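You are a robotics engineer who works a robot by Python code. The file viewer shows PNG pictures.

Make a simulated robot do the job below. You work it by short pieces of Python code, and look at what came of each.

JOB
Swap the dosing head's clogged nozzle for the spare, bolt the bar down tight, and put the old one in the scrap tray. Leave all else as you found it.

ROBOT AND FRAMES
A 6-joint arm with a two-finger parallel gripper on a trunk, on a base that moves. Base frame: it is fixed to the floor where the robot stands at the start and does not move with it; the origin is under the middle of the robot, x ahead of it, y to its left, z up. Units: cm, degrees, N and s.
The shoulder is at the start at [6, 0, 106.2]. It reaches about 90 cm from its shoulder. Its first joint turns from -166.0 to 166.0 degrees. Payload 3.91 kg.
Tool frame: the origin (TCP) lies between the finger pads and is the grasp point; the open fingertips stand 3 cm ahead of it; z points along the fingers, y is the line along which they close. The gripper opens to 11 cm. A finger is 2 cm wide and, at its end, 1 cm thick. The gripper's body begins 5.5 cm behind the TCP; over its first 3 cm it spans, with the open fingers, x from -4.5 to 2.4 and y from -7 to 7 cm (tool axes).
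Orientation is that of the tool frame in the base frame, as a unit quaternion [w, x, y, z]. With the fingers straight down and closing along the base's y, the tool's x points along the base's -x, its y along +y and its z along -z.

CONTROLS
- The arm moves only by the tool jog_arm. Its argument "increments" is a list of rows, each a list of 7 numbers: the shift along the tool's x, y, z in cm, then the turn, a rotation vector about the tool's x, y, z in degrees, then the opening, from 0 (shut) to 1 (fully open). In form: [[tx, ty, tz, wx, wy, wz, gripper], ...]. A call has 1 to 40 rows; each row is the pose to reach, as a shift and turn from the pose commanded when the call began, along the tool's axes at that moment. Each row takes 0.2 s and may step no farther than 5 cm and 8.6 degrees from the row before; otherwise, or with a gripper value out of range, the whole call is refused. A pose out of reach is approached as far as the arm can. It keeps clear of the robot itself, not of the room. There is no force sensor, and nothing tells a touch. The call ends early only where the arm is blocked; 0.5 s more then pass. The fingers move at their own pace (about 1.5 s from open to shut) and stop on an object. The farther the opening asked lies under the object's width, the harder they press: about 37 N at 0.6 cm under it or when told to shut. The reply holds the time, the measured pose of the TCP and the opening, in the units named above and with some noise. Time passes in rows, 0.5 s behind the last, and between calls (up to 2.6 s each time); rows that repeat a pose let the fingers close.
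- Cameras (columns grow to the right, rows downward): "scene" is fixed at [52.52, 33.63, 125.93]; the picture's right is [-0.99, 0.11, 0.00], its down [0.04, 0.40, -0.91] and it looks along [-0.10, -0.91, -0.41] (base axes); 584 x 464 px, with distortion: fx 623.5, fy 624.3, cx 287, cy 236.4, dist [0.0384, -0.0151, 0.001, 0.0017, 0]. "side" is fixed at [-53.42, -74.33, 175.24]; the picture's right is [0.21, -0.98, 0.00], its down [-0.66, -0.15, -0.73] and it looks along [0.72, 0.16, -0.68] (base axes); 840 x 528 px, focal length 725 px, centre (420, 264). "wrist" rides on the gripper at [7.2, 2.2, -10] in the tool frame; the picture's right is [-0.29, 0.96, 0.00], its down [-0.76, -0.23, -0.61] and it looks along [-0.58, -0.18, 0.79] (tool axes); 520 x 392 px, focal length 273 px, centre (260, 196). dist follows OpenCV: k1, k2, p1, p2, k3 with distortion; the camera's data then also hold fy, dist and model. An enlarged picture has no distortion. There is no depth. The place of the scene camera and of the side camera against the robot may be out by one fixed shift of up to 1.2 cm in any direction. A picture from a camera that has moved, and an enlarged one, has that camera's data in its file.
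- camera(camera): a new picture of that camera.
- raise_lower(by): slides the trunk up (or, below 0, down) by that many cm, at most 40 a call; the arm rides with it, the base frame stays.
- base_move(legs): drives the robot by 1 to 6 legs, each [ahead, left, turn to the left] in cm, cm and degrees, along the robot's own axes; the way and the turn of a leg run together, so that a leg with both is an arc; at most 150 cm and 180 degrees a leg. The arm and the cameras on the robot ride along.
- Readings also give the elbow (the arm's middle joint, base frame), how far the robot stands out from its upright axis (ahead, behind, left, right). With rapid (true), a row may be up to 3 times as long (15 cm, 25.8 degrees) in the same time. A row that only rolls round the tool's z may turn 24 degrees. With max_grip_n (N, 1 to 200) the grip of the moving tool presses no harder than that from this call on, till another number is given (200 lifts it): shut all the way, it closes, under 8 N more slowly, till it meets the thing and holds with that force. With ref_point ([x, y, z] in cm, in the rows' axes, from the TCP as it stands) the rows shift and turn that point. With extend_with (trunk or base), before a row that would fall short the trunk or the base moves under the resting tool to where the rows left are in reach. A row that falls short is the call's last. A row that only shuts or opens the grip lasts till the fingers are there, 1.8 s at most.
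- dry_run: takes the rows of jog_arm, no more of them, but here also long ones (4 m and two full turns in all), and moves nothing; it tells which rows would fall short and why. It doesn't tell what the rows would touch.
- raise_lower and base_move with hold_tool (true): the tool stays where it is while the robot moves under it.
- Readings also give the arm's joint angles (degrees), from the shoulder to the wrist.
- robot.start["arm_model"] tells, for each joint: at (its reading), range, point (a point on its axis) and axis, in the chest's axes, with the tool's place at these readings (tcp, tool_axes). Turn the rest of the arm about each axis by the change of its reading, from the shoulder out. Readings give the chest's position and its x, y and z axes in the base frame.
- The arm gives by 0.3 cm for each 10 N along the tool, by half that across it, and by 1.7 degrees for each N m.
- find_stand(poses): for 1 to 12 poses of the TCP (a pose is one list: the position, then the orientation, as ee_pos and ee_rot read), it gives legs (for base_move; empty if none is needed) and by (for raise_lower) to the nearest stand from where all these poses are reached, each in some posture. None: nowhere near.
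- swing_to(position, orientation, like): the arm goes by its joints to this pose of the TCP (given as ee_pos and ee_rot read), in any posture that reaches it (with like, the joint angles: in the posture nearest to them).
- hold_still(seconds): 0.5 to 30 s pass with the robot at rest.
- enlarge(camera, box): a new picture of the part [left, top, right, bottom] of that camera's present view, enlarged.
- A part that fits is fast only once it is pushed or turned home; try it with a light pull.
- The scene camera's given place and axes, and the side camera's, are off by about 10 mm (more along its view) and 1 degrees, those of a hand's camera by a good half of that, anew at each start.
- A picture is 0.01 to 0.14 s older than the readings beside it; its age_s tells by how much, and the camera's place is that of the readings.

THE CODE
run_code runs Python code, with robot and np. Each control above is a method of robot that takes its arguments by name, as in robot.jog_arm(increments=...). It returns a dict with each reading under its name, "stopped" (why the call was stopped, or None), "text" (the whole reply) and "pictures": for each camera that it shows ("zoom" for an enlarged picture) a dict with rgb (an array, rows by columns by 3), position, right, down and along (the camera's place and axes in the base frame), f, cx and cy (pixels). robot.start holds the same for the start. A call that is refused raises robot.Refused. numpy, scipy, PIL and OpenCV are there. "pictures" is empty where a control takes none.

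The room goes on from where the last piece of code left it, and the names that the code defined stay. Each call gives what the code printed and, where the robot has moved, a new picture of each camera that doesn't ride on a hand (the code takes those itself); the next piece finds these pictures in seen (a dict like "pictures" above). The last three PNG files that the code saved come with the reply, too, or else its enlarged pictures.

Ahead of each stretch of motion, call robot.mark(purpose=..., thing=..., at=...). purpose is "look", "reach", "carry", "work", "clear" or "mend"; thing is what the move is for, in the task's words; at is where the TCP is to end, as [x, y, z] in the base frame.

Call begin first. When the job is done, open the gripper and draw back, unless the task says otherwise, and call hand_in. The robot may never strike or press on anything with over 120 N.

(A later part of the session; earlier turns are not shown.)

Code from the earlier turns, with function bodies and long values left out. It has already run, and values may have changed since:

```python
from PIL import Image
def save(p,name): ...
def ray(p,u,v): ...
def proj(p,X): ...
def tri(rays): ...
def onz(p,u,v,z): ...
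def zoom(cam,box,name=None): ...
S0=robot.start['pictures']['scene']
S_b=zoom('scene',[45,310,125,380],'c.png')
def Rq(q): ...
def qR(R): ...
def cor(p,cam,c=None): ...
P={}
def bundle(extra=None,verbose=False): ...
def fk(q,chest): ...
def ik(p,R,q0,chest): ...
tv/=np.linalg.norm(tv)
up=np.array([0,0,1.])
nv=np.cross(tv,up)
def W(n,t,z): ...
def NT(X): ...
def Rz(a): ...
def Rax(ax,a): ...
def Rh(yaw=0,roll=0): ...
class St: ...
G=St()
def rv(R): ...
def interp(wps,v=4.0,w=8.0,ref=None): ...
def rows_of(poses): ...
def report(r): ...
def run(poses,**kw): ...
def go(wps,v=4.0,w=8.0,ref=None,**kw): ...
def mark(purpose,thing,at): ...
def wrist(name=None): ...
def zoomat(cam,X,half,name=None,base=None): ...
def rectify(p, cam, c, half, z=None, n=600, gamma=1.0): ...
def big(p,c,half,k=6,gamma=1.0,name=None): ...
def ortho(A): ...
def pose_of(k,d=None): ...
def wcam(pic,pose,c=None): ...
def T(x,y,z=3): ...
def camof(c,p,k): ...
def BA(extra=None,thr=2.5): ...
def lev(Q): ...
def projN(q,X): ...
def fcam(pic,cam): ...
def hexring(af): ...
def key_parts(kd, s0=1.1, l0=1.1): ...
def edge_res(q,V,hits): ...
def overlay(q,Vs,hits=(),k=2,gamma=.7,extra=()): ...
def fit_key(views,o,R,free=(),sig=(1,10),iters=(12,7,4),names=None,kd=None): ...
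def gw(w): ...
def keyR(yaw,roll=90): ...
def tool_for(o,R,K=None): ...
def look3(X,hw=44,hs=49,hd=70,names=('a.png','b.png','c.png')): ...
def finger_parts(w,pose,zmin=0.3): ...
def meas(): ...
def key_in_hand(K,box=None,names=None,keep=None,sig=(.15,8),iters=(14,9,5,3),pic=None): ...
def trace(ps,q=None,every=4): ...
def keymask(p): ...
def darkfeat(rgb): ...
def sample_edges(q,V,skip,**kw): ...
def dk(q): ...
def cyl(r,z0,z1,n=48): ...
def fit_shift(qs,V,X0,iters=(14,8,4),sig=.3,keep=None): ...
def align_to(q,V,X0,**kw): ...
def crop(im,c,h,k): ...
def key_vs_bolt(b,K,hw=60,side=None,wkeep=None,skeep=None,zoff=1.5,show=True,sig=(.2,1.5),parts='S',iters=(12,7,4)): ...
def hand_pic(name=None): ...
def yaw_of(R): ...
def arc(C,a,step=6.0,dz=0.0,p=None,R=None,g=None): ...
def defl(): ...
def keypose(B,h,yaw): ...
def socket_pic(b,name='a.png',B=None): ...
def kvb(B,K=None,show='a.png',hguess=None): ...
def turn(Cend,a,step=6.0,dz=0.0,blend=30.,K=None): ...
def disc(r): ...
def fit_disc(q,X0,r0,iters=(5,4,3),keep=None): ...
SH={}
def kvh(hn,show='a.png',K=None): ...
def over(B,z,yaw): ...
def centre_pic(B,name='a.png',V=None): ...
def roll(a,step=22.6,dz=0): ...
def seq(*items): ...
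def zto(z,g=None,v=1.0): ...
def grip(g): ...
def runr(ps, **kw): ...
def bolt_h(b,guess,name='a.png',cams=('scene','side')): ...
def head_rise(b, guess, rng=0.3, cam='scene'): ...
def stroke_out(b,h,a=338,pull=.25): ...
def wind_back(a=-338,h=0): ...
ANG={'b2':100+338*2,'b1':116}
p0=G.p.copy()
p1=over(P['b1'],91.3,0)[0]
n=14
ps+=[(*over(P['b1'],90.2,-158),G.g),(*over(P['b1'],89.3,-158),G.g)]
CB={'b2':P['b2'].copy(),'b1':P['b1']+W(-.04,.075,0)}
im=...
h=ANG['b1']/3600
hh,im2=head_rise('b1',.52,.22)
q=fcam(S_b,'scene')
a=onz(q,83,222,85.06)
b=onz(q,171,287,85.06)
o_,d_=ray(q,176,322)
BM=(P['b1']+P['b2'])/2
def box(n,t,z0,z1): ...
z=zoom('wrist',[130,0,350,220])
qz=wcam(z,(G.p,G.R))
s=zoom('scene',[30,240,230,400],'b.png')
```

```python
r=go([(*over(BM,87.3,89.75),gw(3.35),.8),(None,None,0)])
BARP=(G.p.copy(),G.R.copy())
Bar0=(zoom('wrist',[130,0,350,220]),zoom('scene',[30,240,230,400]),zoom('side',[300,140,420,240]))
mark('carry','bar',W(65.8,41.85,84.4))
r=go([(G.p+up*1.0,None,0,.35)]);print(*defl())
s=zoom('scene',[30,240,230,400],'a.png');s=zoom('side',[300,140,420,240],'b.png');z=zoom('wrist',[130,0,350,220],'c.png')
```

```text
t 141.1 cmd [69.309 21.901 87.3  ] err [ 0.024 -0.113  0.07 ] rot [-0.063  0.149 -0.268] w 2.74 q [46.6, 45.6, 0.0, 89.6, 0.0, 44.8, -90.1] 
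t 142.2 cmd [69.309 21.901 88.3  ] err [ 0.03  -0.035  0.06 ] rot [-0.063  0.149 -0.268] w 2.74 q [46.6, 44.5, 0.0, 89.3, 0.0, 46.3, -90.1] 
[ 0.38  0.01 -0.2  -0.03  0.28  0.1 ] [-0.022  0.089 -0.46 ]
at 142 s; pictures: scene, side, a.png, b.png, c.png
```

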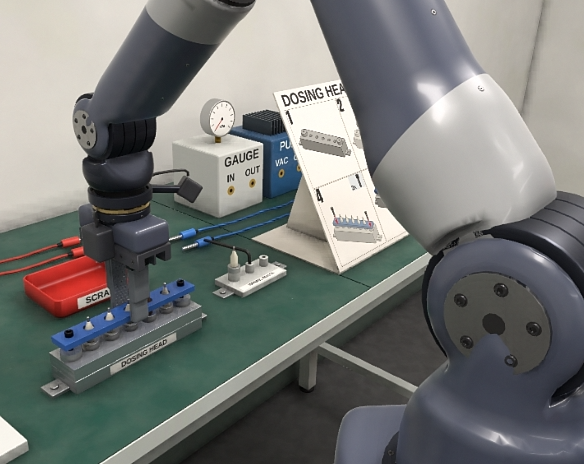

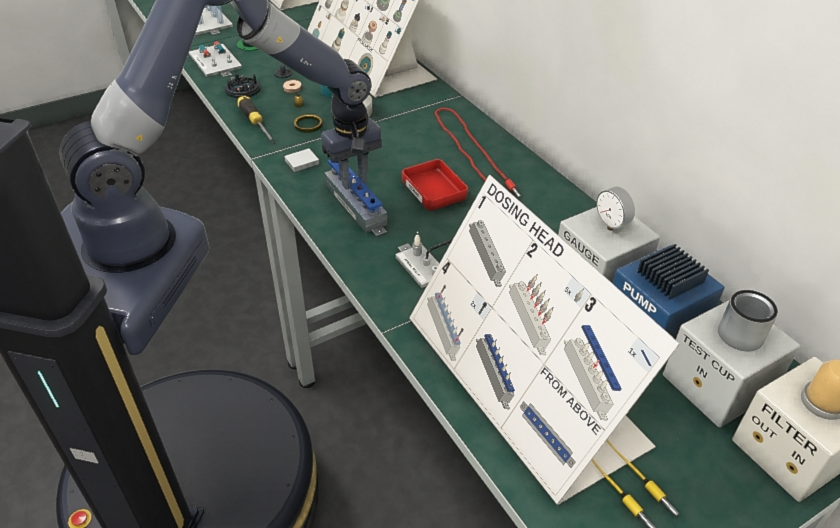

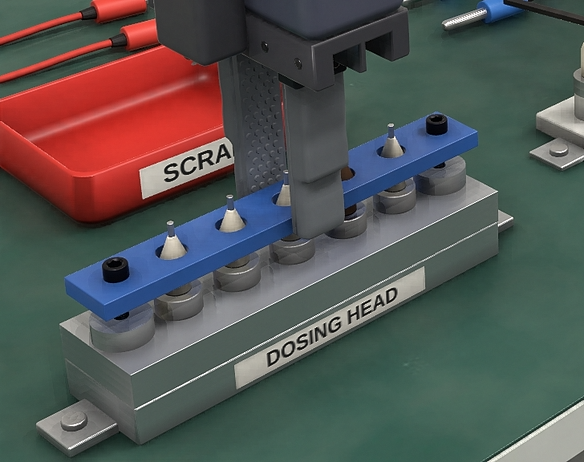

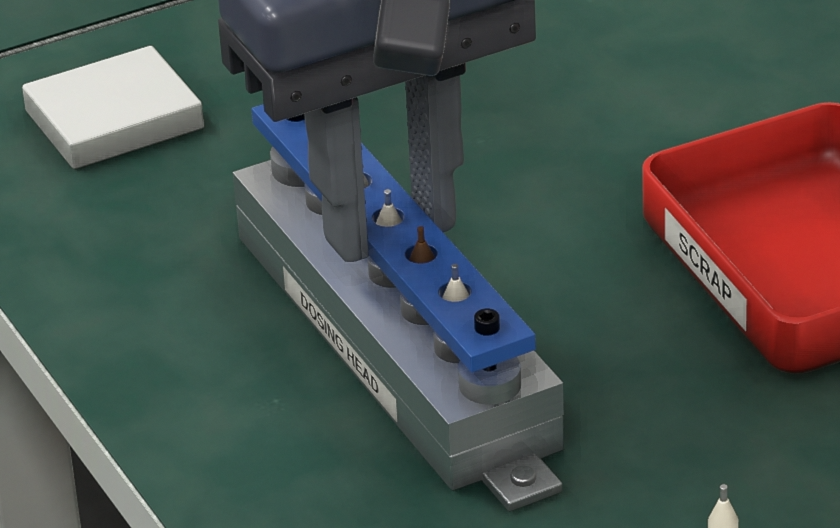

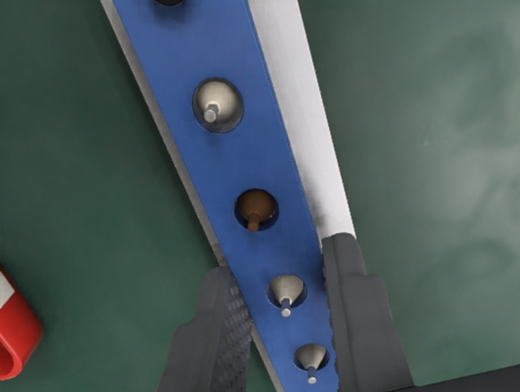

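```python
r=go([(BARP[0]+up*2.5,None,0,.75),(BARP[0]+up*4.3,None,0,1.0)])
s=zoom('scene',[30,240,230,400],'a.png');s1=zoom('scene',[30,290,130,370],'b.png');s2=zoom('side',[335,160,415,235],'c.png')
```

```text
t 143.6 cmd [69.309 21.901 91.6  ] err [-0.175 -0.059 -0.07 ] rot [-0.063  0.149 -0.268] w 2.74 q [46.6, 40.7, 0.0, 88.8, 0.0, 50.6, -90.1]
at 144 s; pictures: scene, side, a.png, b.png, c.png
```

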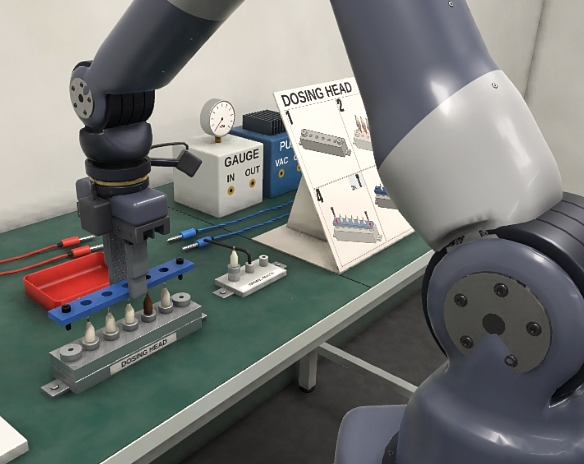

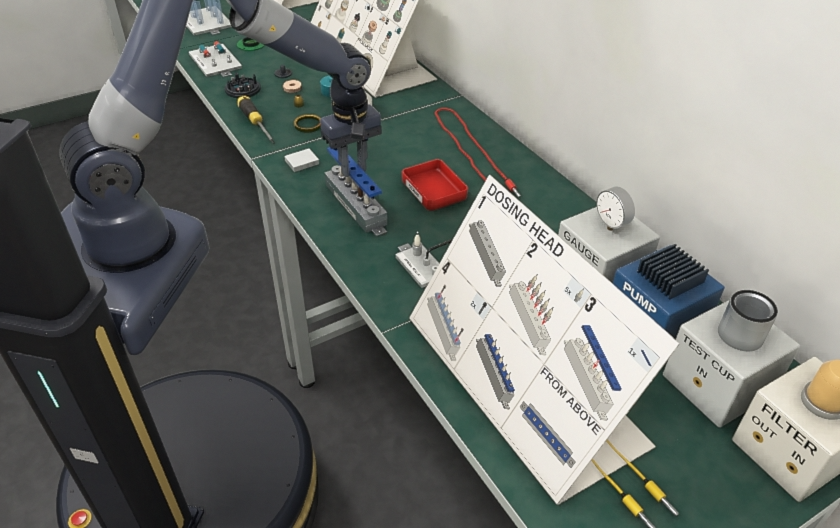

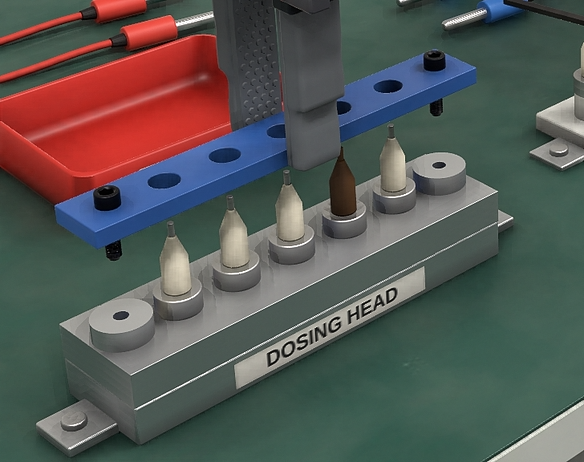

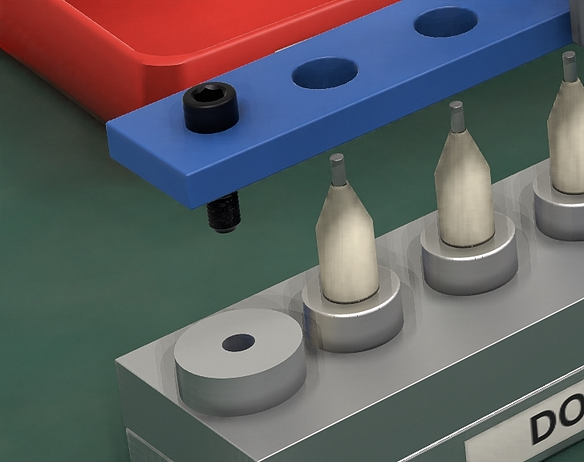

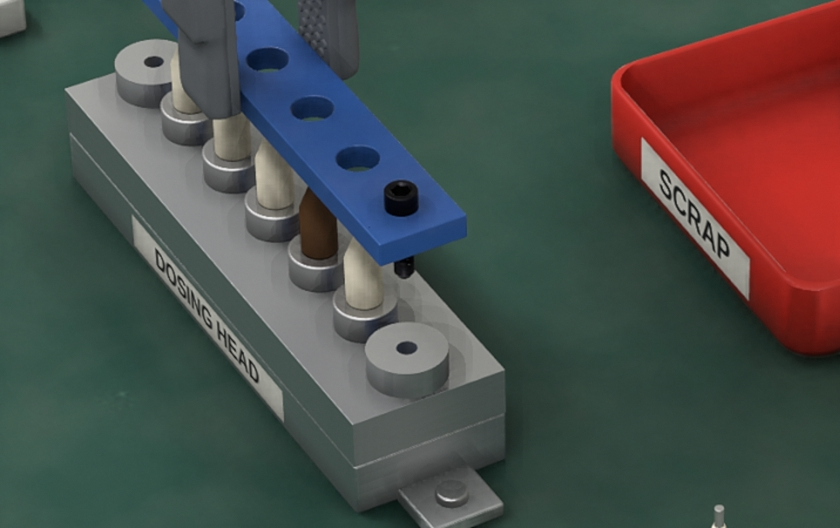

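```python
REST=W(65.95,42.0,0)
mark('carry','bar',over(REST,84.33,0)[0])
r=go([(W(66.3,23.5,92),None,0,2.0),(W(65.95,40.5,91),None,0,3.5),(over(REST,88.5,0)[0],None,0,2),(over(REST,85.2,0)[0],None,0,1.4),(over(REST,84.6,0)[0],None,0,.5)])
s=zoom('side',[255,115,355,190],'a.png');z=zoom('wrist',[130,0,350,220],'b.png')
```

```text
t 146.8 cmd [65.95 42.   84.6 ] err [-0.001  0.001 -0.04 ] rot [-0.063  0.149 -0.268] w 2.74 q [21.0, 50.1, 0.0, 87.4, 0.0, 42.6, -64.6]
at 147 s; pictures: scene, side, a.png, b.png
```

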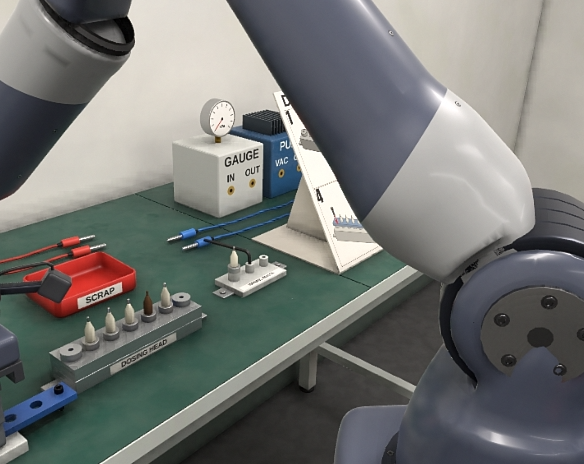

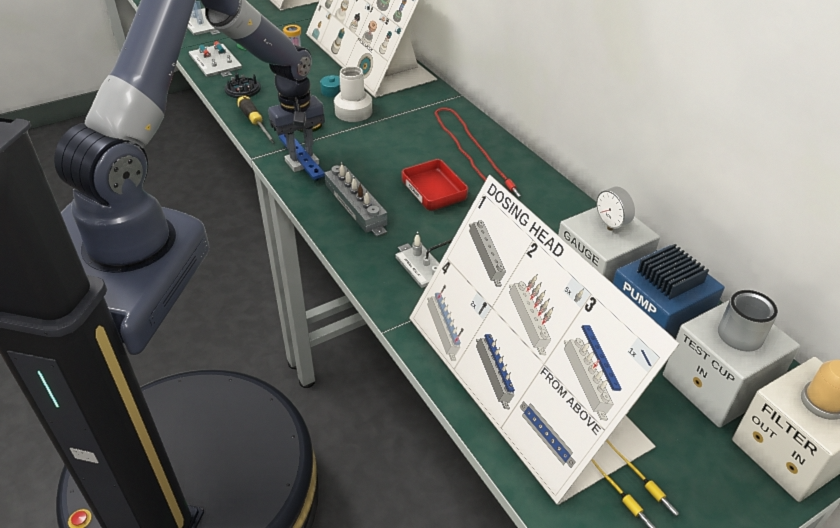

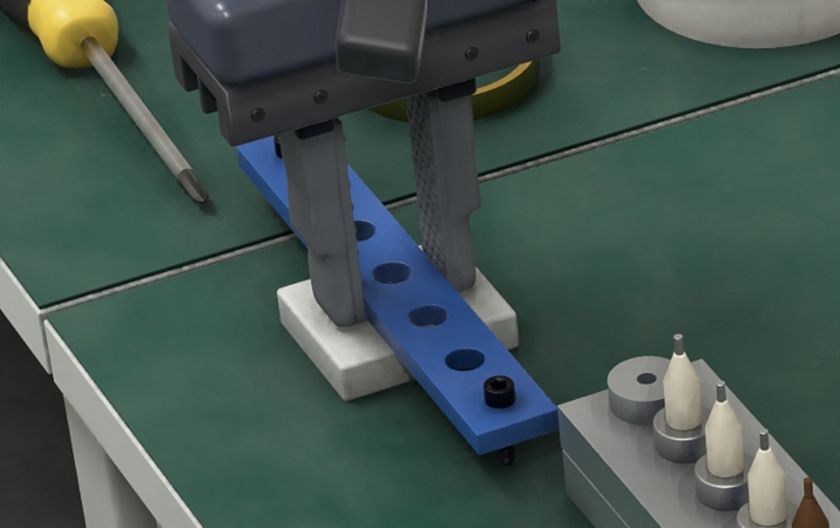

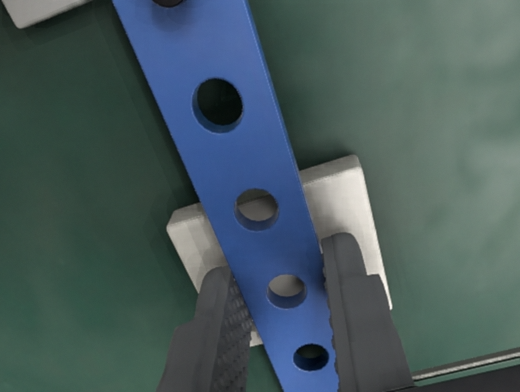

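```python
r=go([(over(REST,84.36,0)[0],None,0,.15),(None,None,gw(3.35))])
RESTP=(G.p.copy(),G.R.copy())
Rest0=zoom('wrist',[130,0,350,220])
print([NT(P[k]) for k in('n1','n2','n3','n4','n5','sp')])
N4=(P['n3']+P['n5'])/2*.5+P['n4']*.5
mark('reach','clogged nozzle',over(N4,87.45,0)[0])
r=go([(G.p+up*3,None,gw(3.35),1.5),(W(66.8,36,91.5),None,gw(2.6),3),(over(N4+tv*1,91.5,0)[0],None,gw(1.9),4),(over(N4,89.5,0)[0],None,gw(1.9),1.2)])
z=zoom('wrist',[195,100,305,200]);qz=wcam(z,(G.p,G.R))
Image.fromarray(overlay(qz,[cyl(.53,84.3,86.0)+N4*[1,1,0],cyl(.85,83.4,84.3)+N4*[1,1,0]]+finger_parts(G.r['grip_width'],(G.p,G.R)),extra=[N4,P['n5']])).save('a.png')
s=zoom('side',[255,115,395,215],'b.png');s=zoom('scene',[100,270,200,350],'c.png')
```

```text
t 147.7 cmd [65.95 42.   84.36] err [-0.009  0.037  0.11 ] rot [-0.106  0.043 -0.268] w 3.36 q [21.0, 50.3, 0.0, 87.2, 0.0, 42.6, -64.5] 
[array([69.331, 27.484, 87.376]), array([69.324, 24.697, 87.361]), array([69.299, 21.897, 87.387]), array([69.294, 19.133, 87.403]), array([69.279, 16.324, 87.382]), array([72.016,  0.954, 86.361])]
t 150.6 cmd [69.292 19.121 89.5  ] err [-0.034 -0.05   0.12 ] rot [-0.043 -0.106 -0.161] w 1.92 q [50.1, 43.1, 0.0, 89.0, -0.1, 47.7, -93.6]
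at 151 s; pictures: scene, side, a.png, b.png, c.png
```

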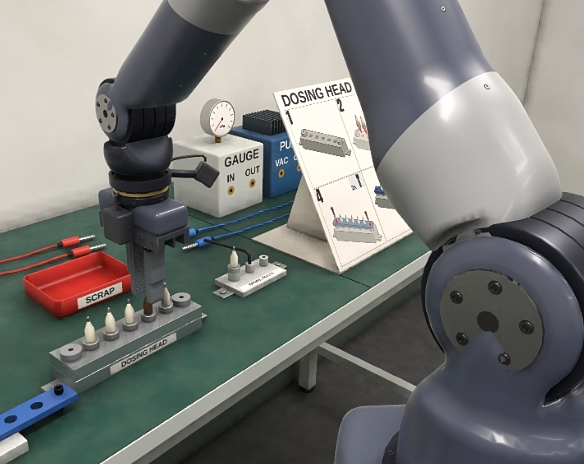

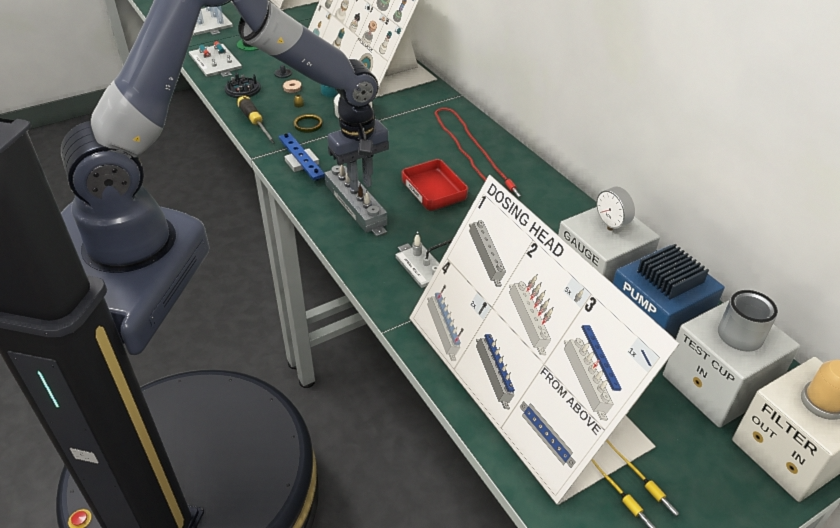

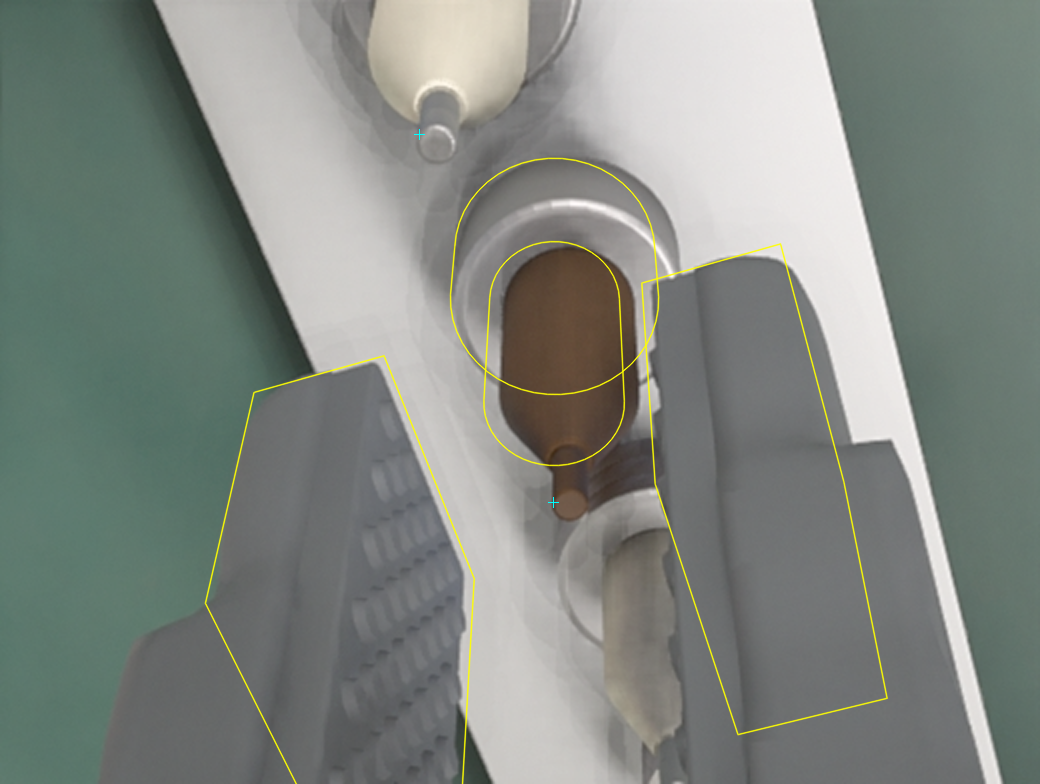

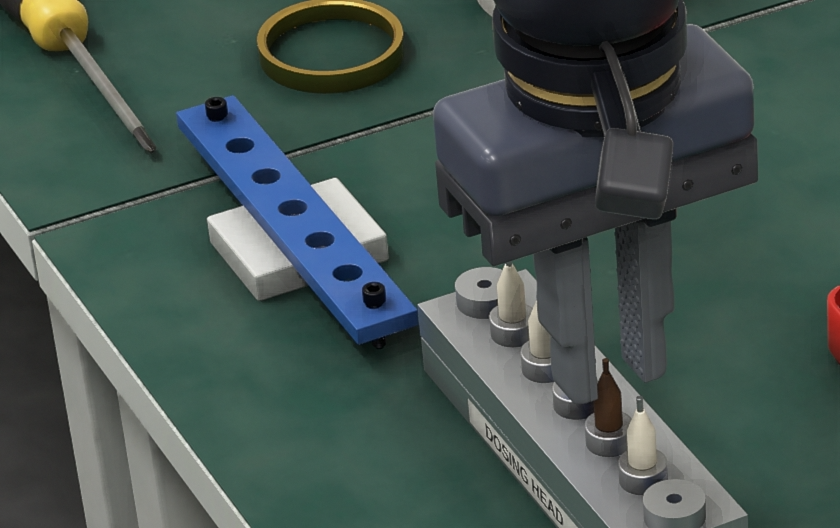

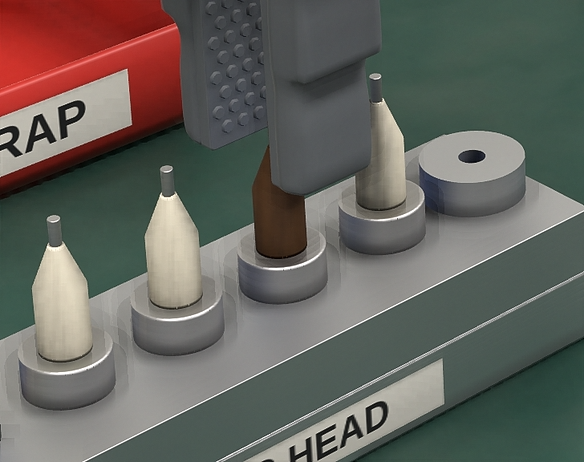

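```python
N4c=N4+W(-.10,.04,0)
r=go([(over(N4c,88.5,0)[0],None,gw(1.9),1),(over(N4c,87.3,0)[0],None,gw(1.9),.6),(None,None,0)]);print(*defl())
NZP=(G.p.copy(),G.R.copy())
NZ0=(zoom('wrist',[205,110,292,200]),zoom('scene',[100,270,200,350]),zoom('side',[330,160,410,215]))
mark('work','clogged nozzle',G.p+up*.8)
r=go([(G.p+up*.8,None,0,.25)]);print(*defl())
z=zoom('wrist',[205,110,292,200]);s=zoom('scene',[100,270,200,350]);d=zoom('side',[330,160,410,215],'c.png')
Image.fromarray(np.hstack([NZ0[0]['rgb'],z['rgb']])).save('a.png');Image.fromarray(np.hstack([NZ0[1]['rgb'],s['rgb']])).save('b.png')
```

```text
t 152.2 cmd [69.192 19.161 87.3  ] err [ 0.051 -0.048  0.12 ] rot [-0.043 -0.106 -0.161] w 0.96 q [50.1, 45.6, 0.0, 89.7, -0.1, 44.6, -93.5] 
[ 0.42 -0.09  0.07 -0.13 -0.09  0.16] [-0.099 -0.106 -0.489]
t 153.4 cmd [69.192 19.161 88.1  ] err [-0.033 -0.063  0.18 ] rot [-0.149 -0.063 -0.161] w 0.95 q [50.0, 44.6, 0.0, 89.5, -0.2, 45.8, -93.5] 
[ 0.32 -0.11 -0.06 -0.23  0.06  0.16] [-0.172 -0.101 -0.32 ]
at 153 s; pictures: scene, side, c.png, a.png, b.png
```

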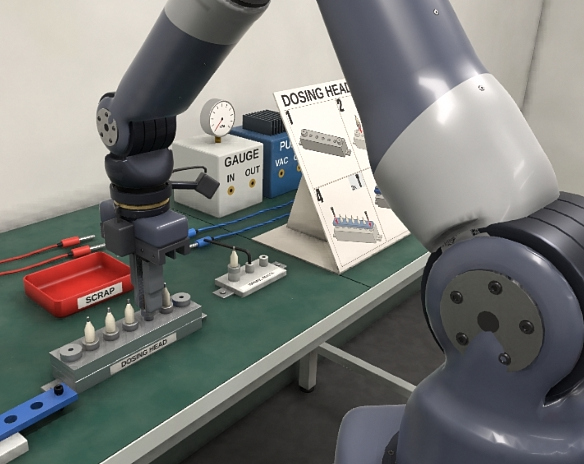

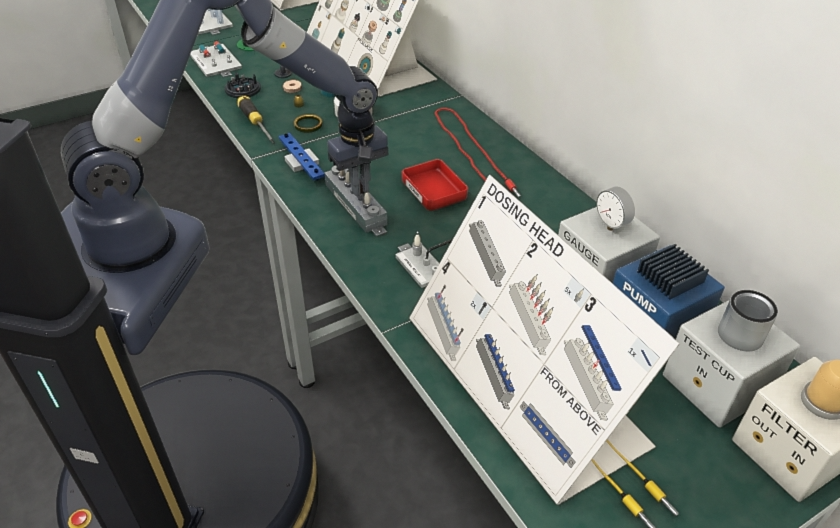

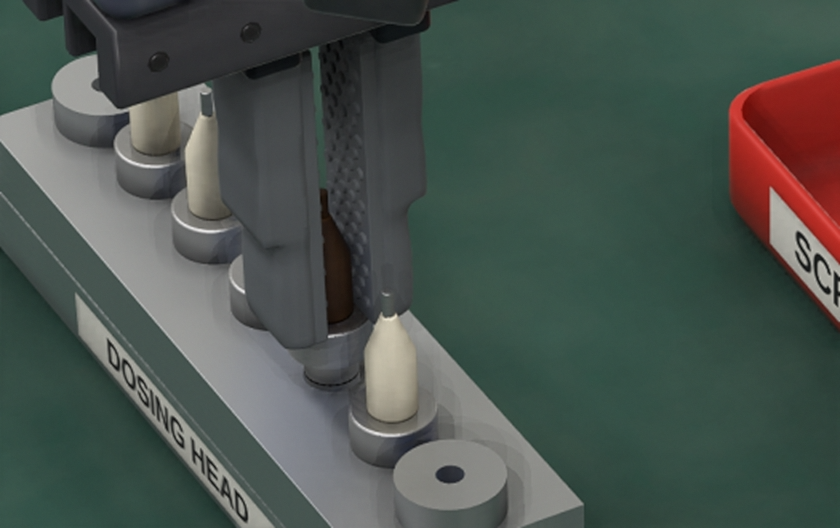

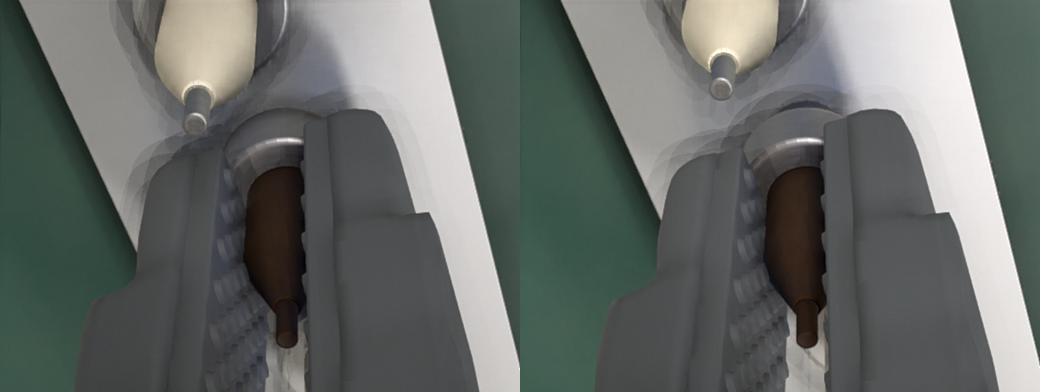

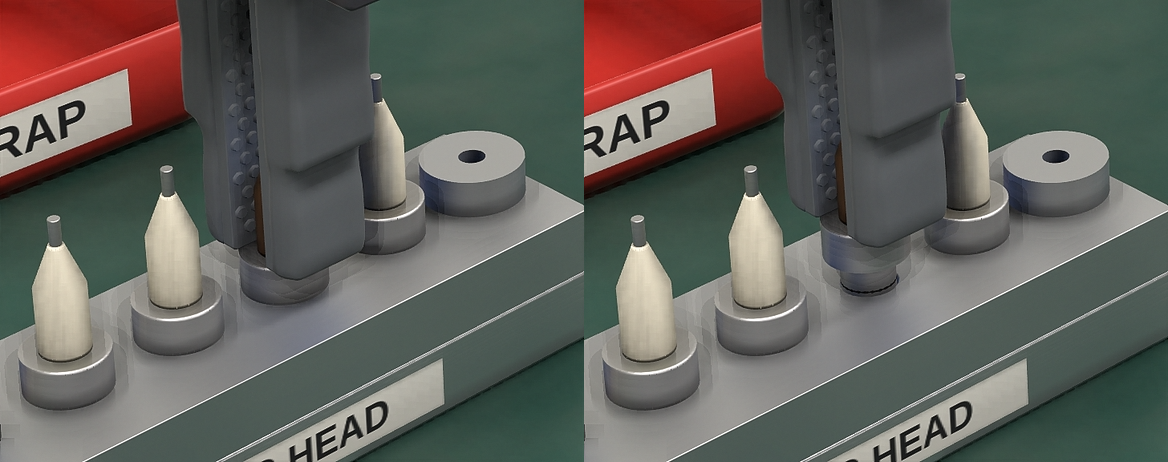

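```python
mark('carry','clogged nozzle',W(86.5,17.5,85))
r=go([(NZP[0]+up*2.0,None,0,.6),(NZP[0]+up*2.8+nv*.3,None,0,1)])
s=zoom('scene',[100,270,200,350],'a.png');d=zoom('side',[330,160,410,215],'b.png');z=zoom('wrist',[205,90,292,180],'c.png')
Sc=cor(S0,'scene');print('tray',[NT(onz(Sc,*uv,82.4)) for uv in[(23,275),(98,251),(137,272),(57,303)]])
NZ1=(s,d,z,(G.p.copy(),G.R.copy()))
```

```text
t 154.4 cmd [69.492 19.161 90.1  ] err [-0.128 -0.054  0.07 ] rot [-0.087 -0.212 -0.161] w 0.95 q [49.9, 42.5, 0.0, 88.6, -0.1, 48.7, -93.5] 
tray [array([93.227, 22.78 , 82.4  ]), array([92.318, 10.783, 82.4  ]), array([82.161, 11.088, 82.4  ]), array([82.64 , 23.879, 82.4  ])]
at 154 s; pictures: scene, side, a.png, b.png, c.png
```

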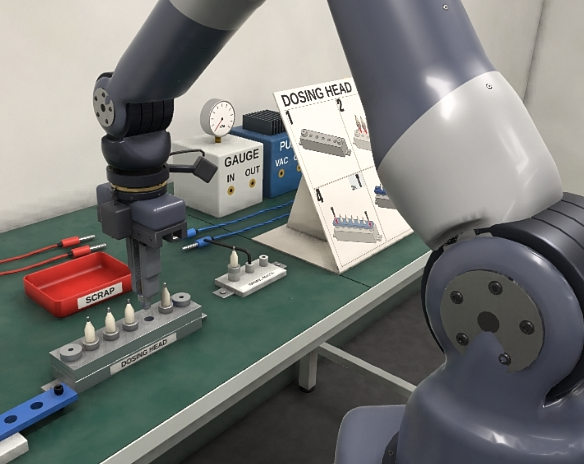

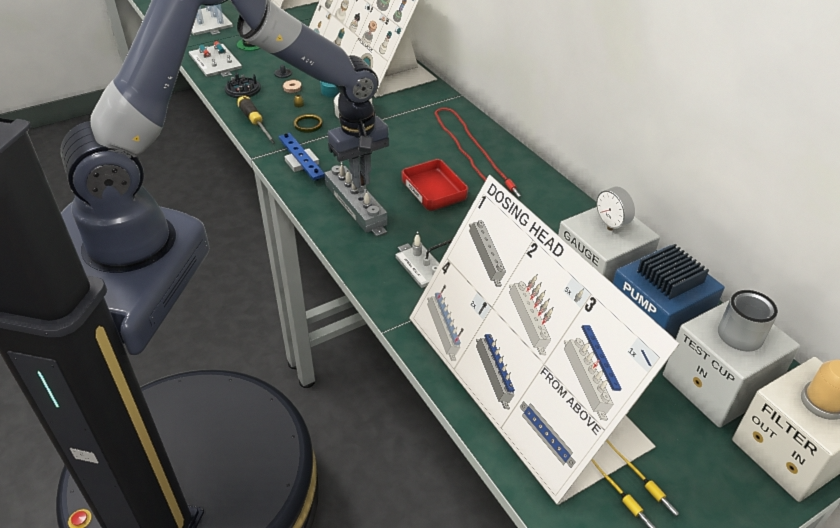

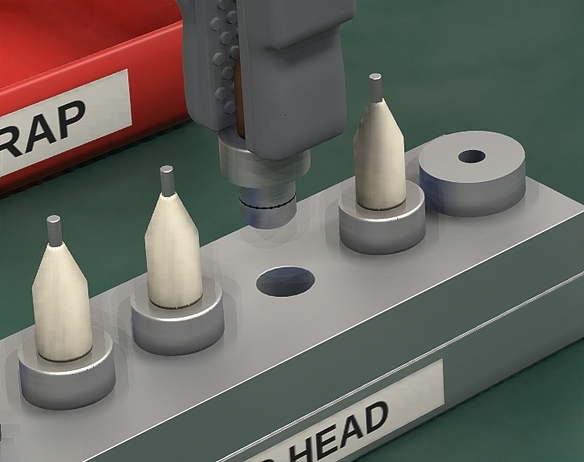

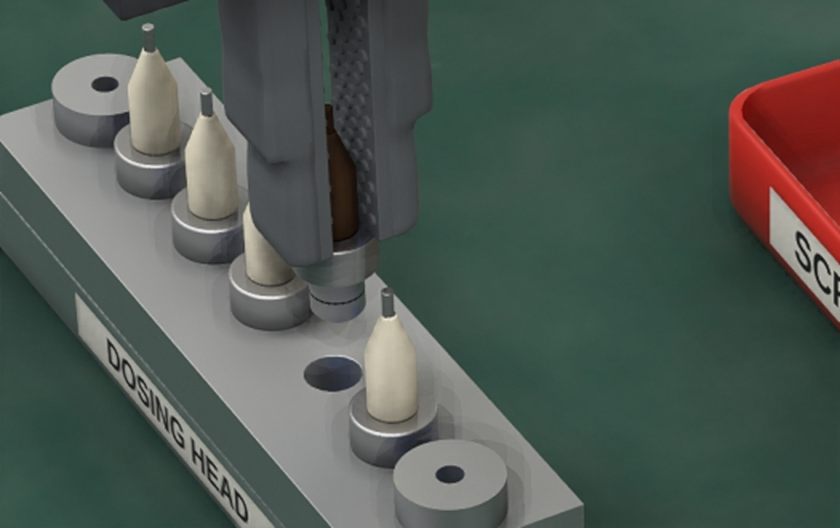

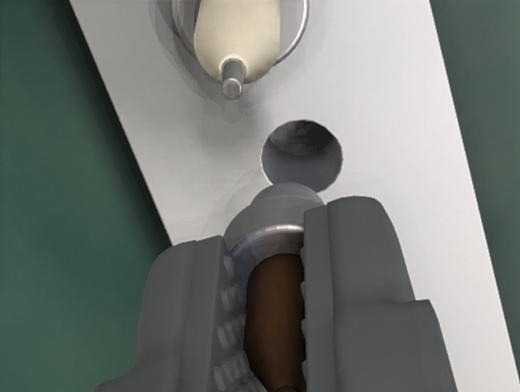

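```python
Rt=Rax(nv,28)@Rh(89.75)
pt=W(87,19.8,80.7)-Rt@np.array([0,0,5.35])
mark('carry','clogged nozzle',pt)
r=go([(W(74,18.8,91),None,0,3),(pt+up*4-nv*1.0,Rt,0,3.5),(pt+up*1,Rt,0,1.6),(pt,Rt,0,.6)])
s=zoom('scene',[10,210,150,330],'a.png')
mark('clear','clogged nozzle',pt+up*6)
r=go([(None,None,gw(2.4))])
s=zoom('scene',[10,210,150,330],'b.png');z=wrist('c.png')
```

```text
t 157.5 cmd [87.    17.288 85.424] err [-0.075  0.14   0.026] rot [-0.118 -0.07   0.222] w 0.95 q [59.0, 75.3, 0.0, 35.6, 27.9, 77.6, -111.1] 
t 158.1 cmd [87.    17.288 85.424] err [-0.118  0.139  0.036] rot [-0.076  0.033  0.248] w 2.47 q [59.0, 75.2, 0.0, 35.6, 27.9, 77.6, -111.1]
at 158 s; pictures: scene, side, a.png, b.png, c.png
```

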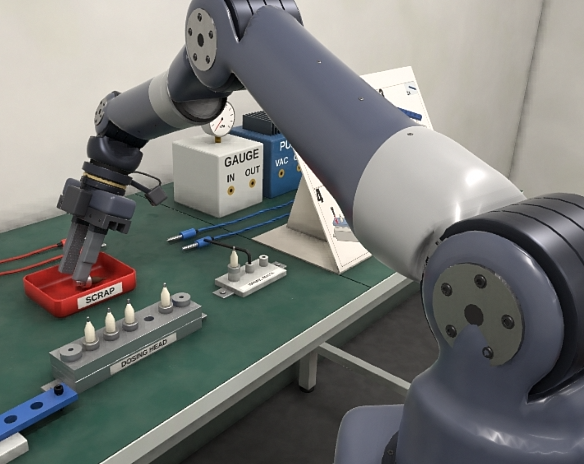

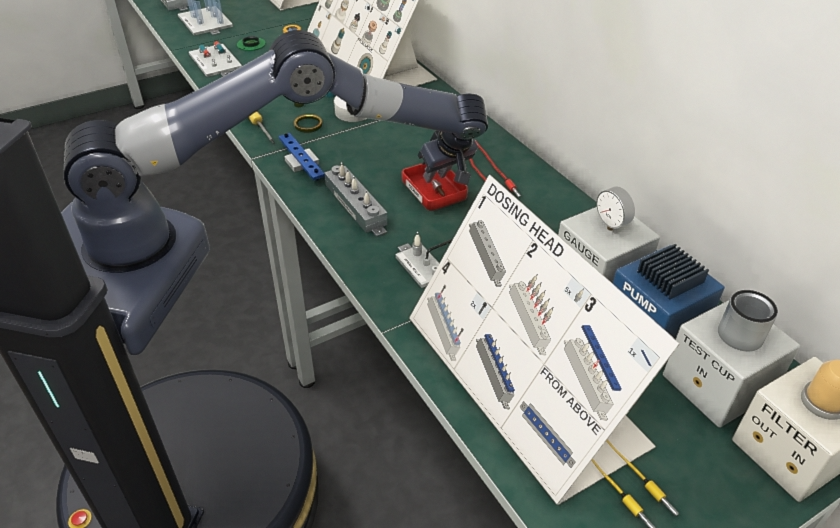

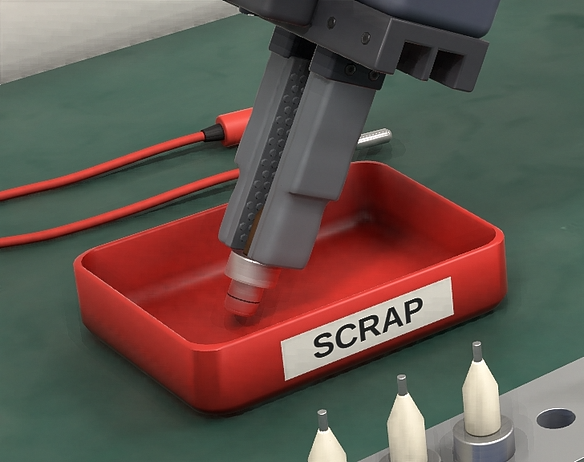

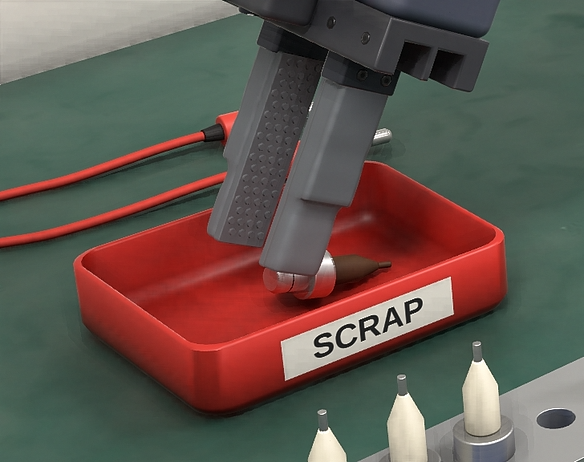

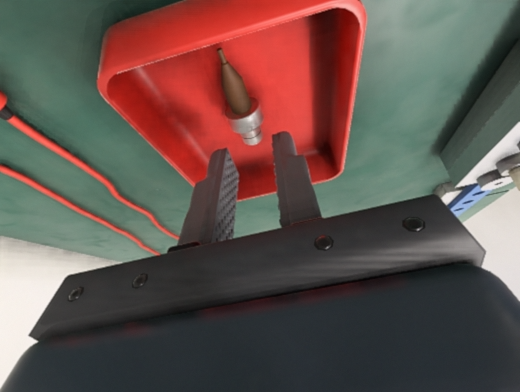

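```python
P['bore']=np.r_[N4[:2],83.36]
for cam,pic in(('scene',NZ1[0]),('side',NZ1[1])):
    d,rr=fit_disc(fcam(pic,cam),P['bore'],.57,iters=(6,4,3));SH['bore',cam]=d;print(cam,NT(d),rr)
print('wrist',*(lambda d,rr:(NT(d),rr))(*fit_disc(wcam(NZ1[2],NZ1[3]),P['bore'],.57,iters=(10,6,3),keep=lambda c,X:c[1]<178)))
SP=P['sp'].copy()
mark('reach','spare nozzle',over(SP,86.27,0)[0])
r=go([(G.p+up*4,None,gw(2.0),2),(W(76,6,91.5),Rh(89.75),gw(1.9),4),(over(SP,90.8,0)[0],None,gw(1.9),3),(over(SP,88.5,0)[0],None,gw(1.9),1.2)])
z=zoom('wrist',[195,100,305,200]);qz=wcam(z,(G.p,G.R))
Image.fromarray(overlay(qz,[cyl(.53,83.2,85.0)+SP*[1,1,0],cyl(.88,82.35,83.2)+SP*[1,1,0]]+finger_parts(G.r['grip_width'],(G.p,G.R)),extra=[SP])).save('a.png')
s=zoom('scene',[195,215,295,305],'b.png')
```

```text
scene [0.006 0.004 0.004] 0.6251469004764822
side [ 0.003 -0.002 -0.001] 0.6235471395738452
wrist [-0.079 -0.004 -0.012] 0.6319514072685612
t 160.8 cmd [72.016  0.954 88.5  ] err [0.025 0.024 0.01 ] rot [-0.106  0.043 -0.055] w 1.94 q [69.7, 52.3, 0.0, 72.8, -0.2, 54.9, -113.3]
at 161 s; pictures: scene, side, a.png, b.png
```

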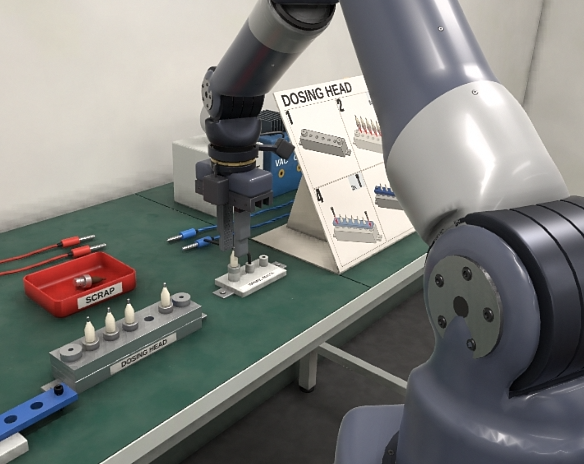

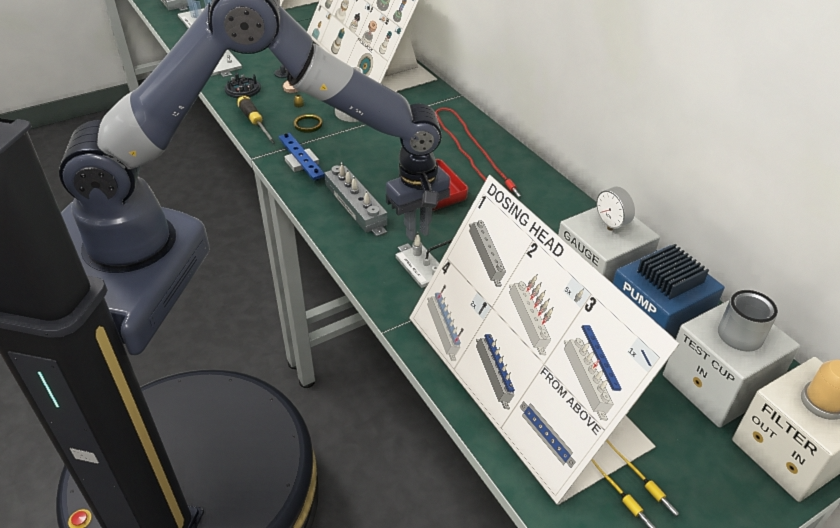

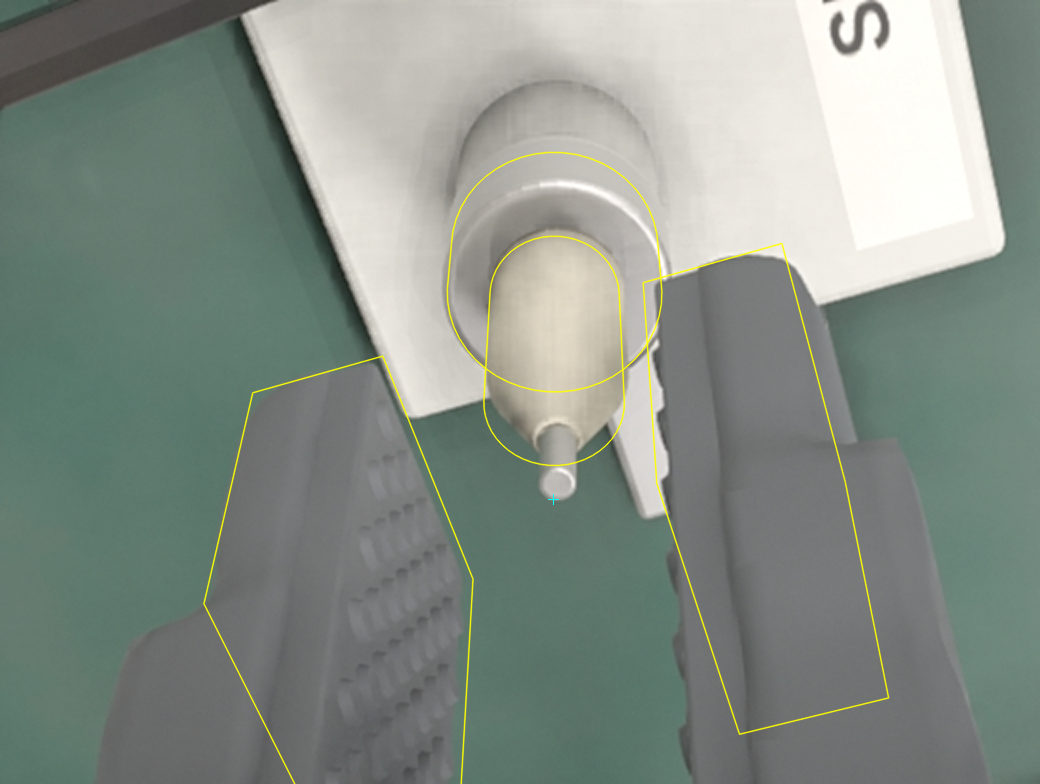

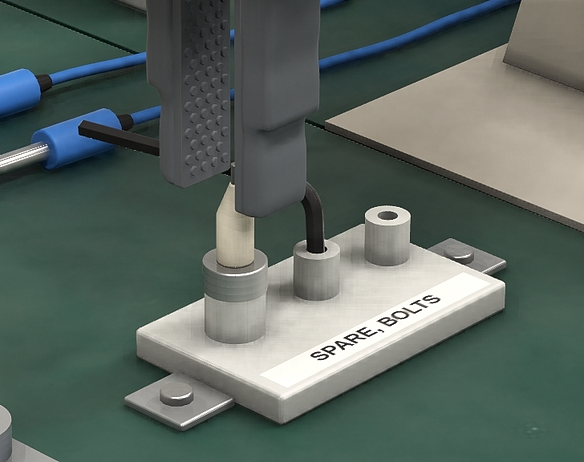

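```python
SPc=SP+W(0,-.05,0)
r=go([(over(SPc,87.3,0)[0],None,gw(1.9),1.2),(over(SPc,86.22,0)[0],None,gw(1.9),.6),(None,None,0)])
mark('carry','spare nozzle',NZP[0])
tg=NZP[0]+up*1.65+W(.03,-.02,0)
r=go([(G.p+up*1.8,None,0,.6),(W(72,2.5,91),None,0,2),(W(71.8,17,91.3),None,0,3.7),(tg+up*1.6,None,0,1.7),(tg,None,0,.8)])
def stem_pic(name='a.png'):
    ims=[]
    for cam,h in(('scene',49),('side',70)):
        q=fcam(zoomat(cam,P['bore']+up*1,h),cam);q['position']=q['position']-SH['bore',cam]
        k=int(round(190/(q['f']/np.linalg.norm(P['bore']-q['position']))))
        ims.append(crop(overlay(q,[disc(.625)+P['bore'],disc(.625)+P['bore']+up*.8],k=k,gamma=.8,extra=[P['bore']]),projN(q,P['bore']+up*.7)[0],260,k))
    Image.fromarray(np.hstack(ims)).save(name)
stem_pic()
z=zoom('wrist',[205,110,292,200]);Image.fromarray(np.hstack([NZ0[0]['rgb'],z['rgb']])).save('b.png')
```

```text
t 162.4 cmd [72.016  0.904 86.22 ] err [-0.037 -0.104  0.13 ] rot [-0.212  0.087 -0.055] w 0.97 q [69.9, 54.6, 0.0, 73.1, -0.2, 52.3, -113.5] 
t 165.5 cmd [69.222 19.141 88.95 ] err [-0.093  0.083 -0.05 ] rot [-0.212  0.087 -0.055] w 0.96 q [49.9, 43.6, 0.0, 89.3, -0.2, 47.2, -93.4]
at 166 s; pictures: scene, side, a.png, b.png
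```

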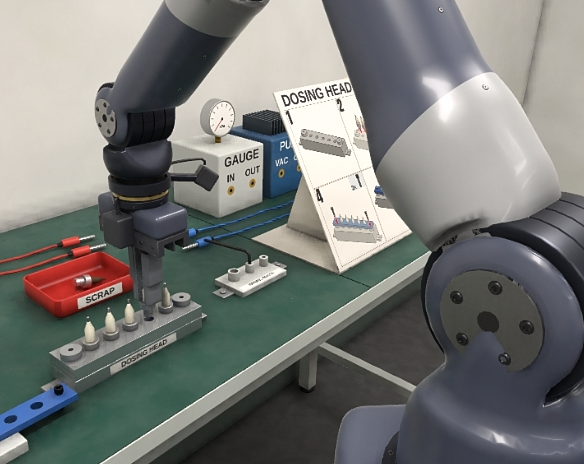

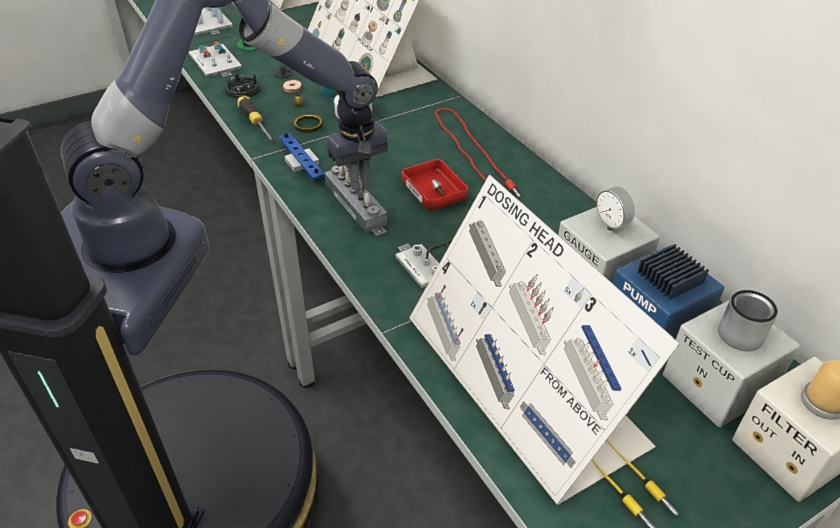

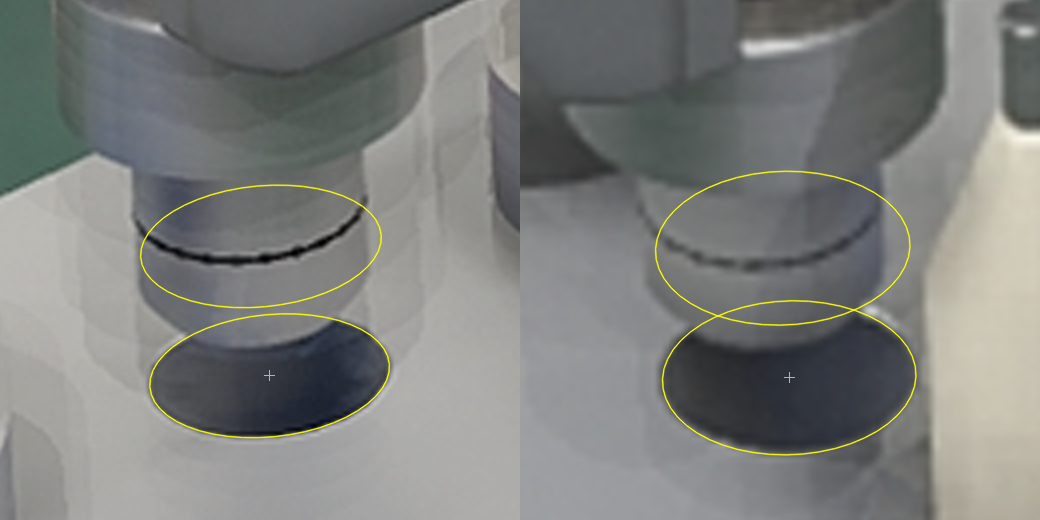

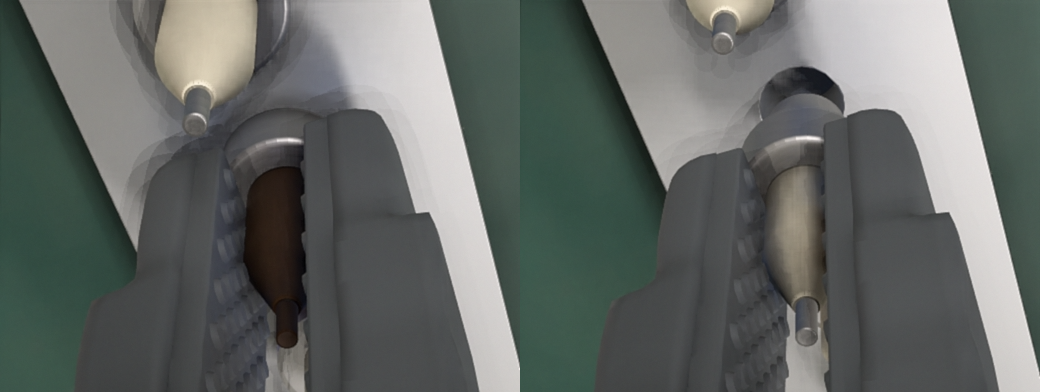

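```python
r=go([(G.p+W(.057,-.097,-.33),None,0,.2)])
stem_pic()
```

```text
t 166.5 cmd [69.279 19.044 88.62 ] err [-0.035  0.055  0.17 ] rot [-0.212  0.087 -0.055] w 0.96 q [50.1, 44.0, 0.0, 89.3, -0.2, 46.7, -93.6]
at 167 s; pictures: scene, side, a.png
```

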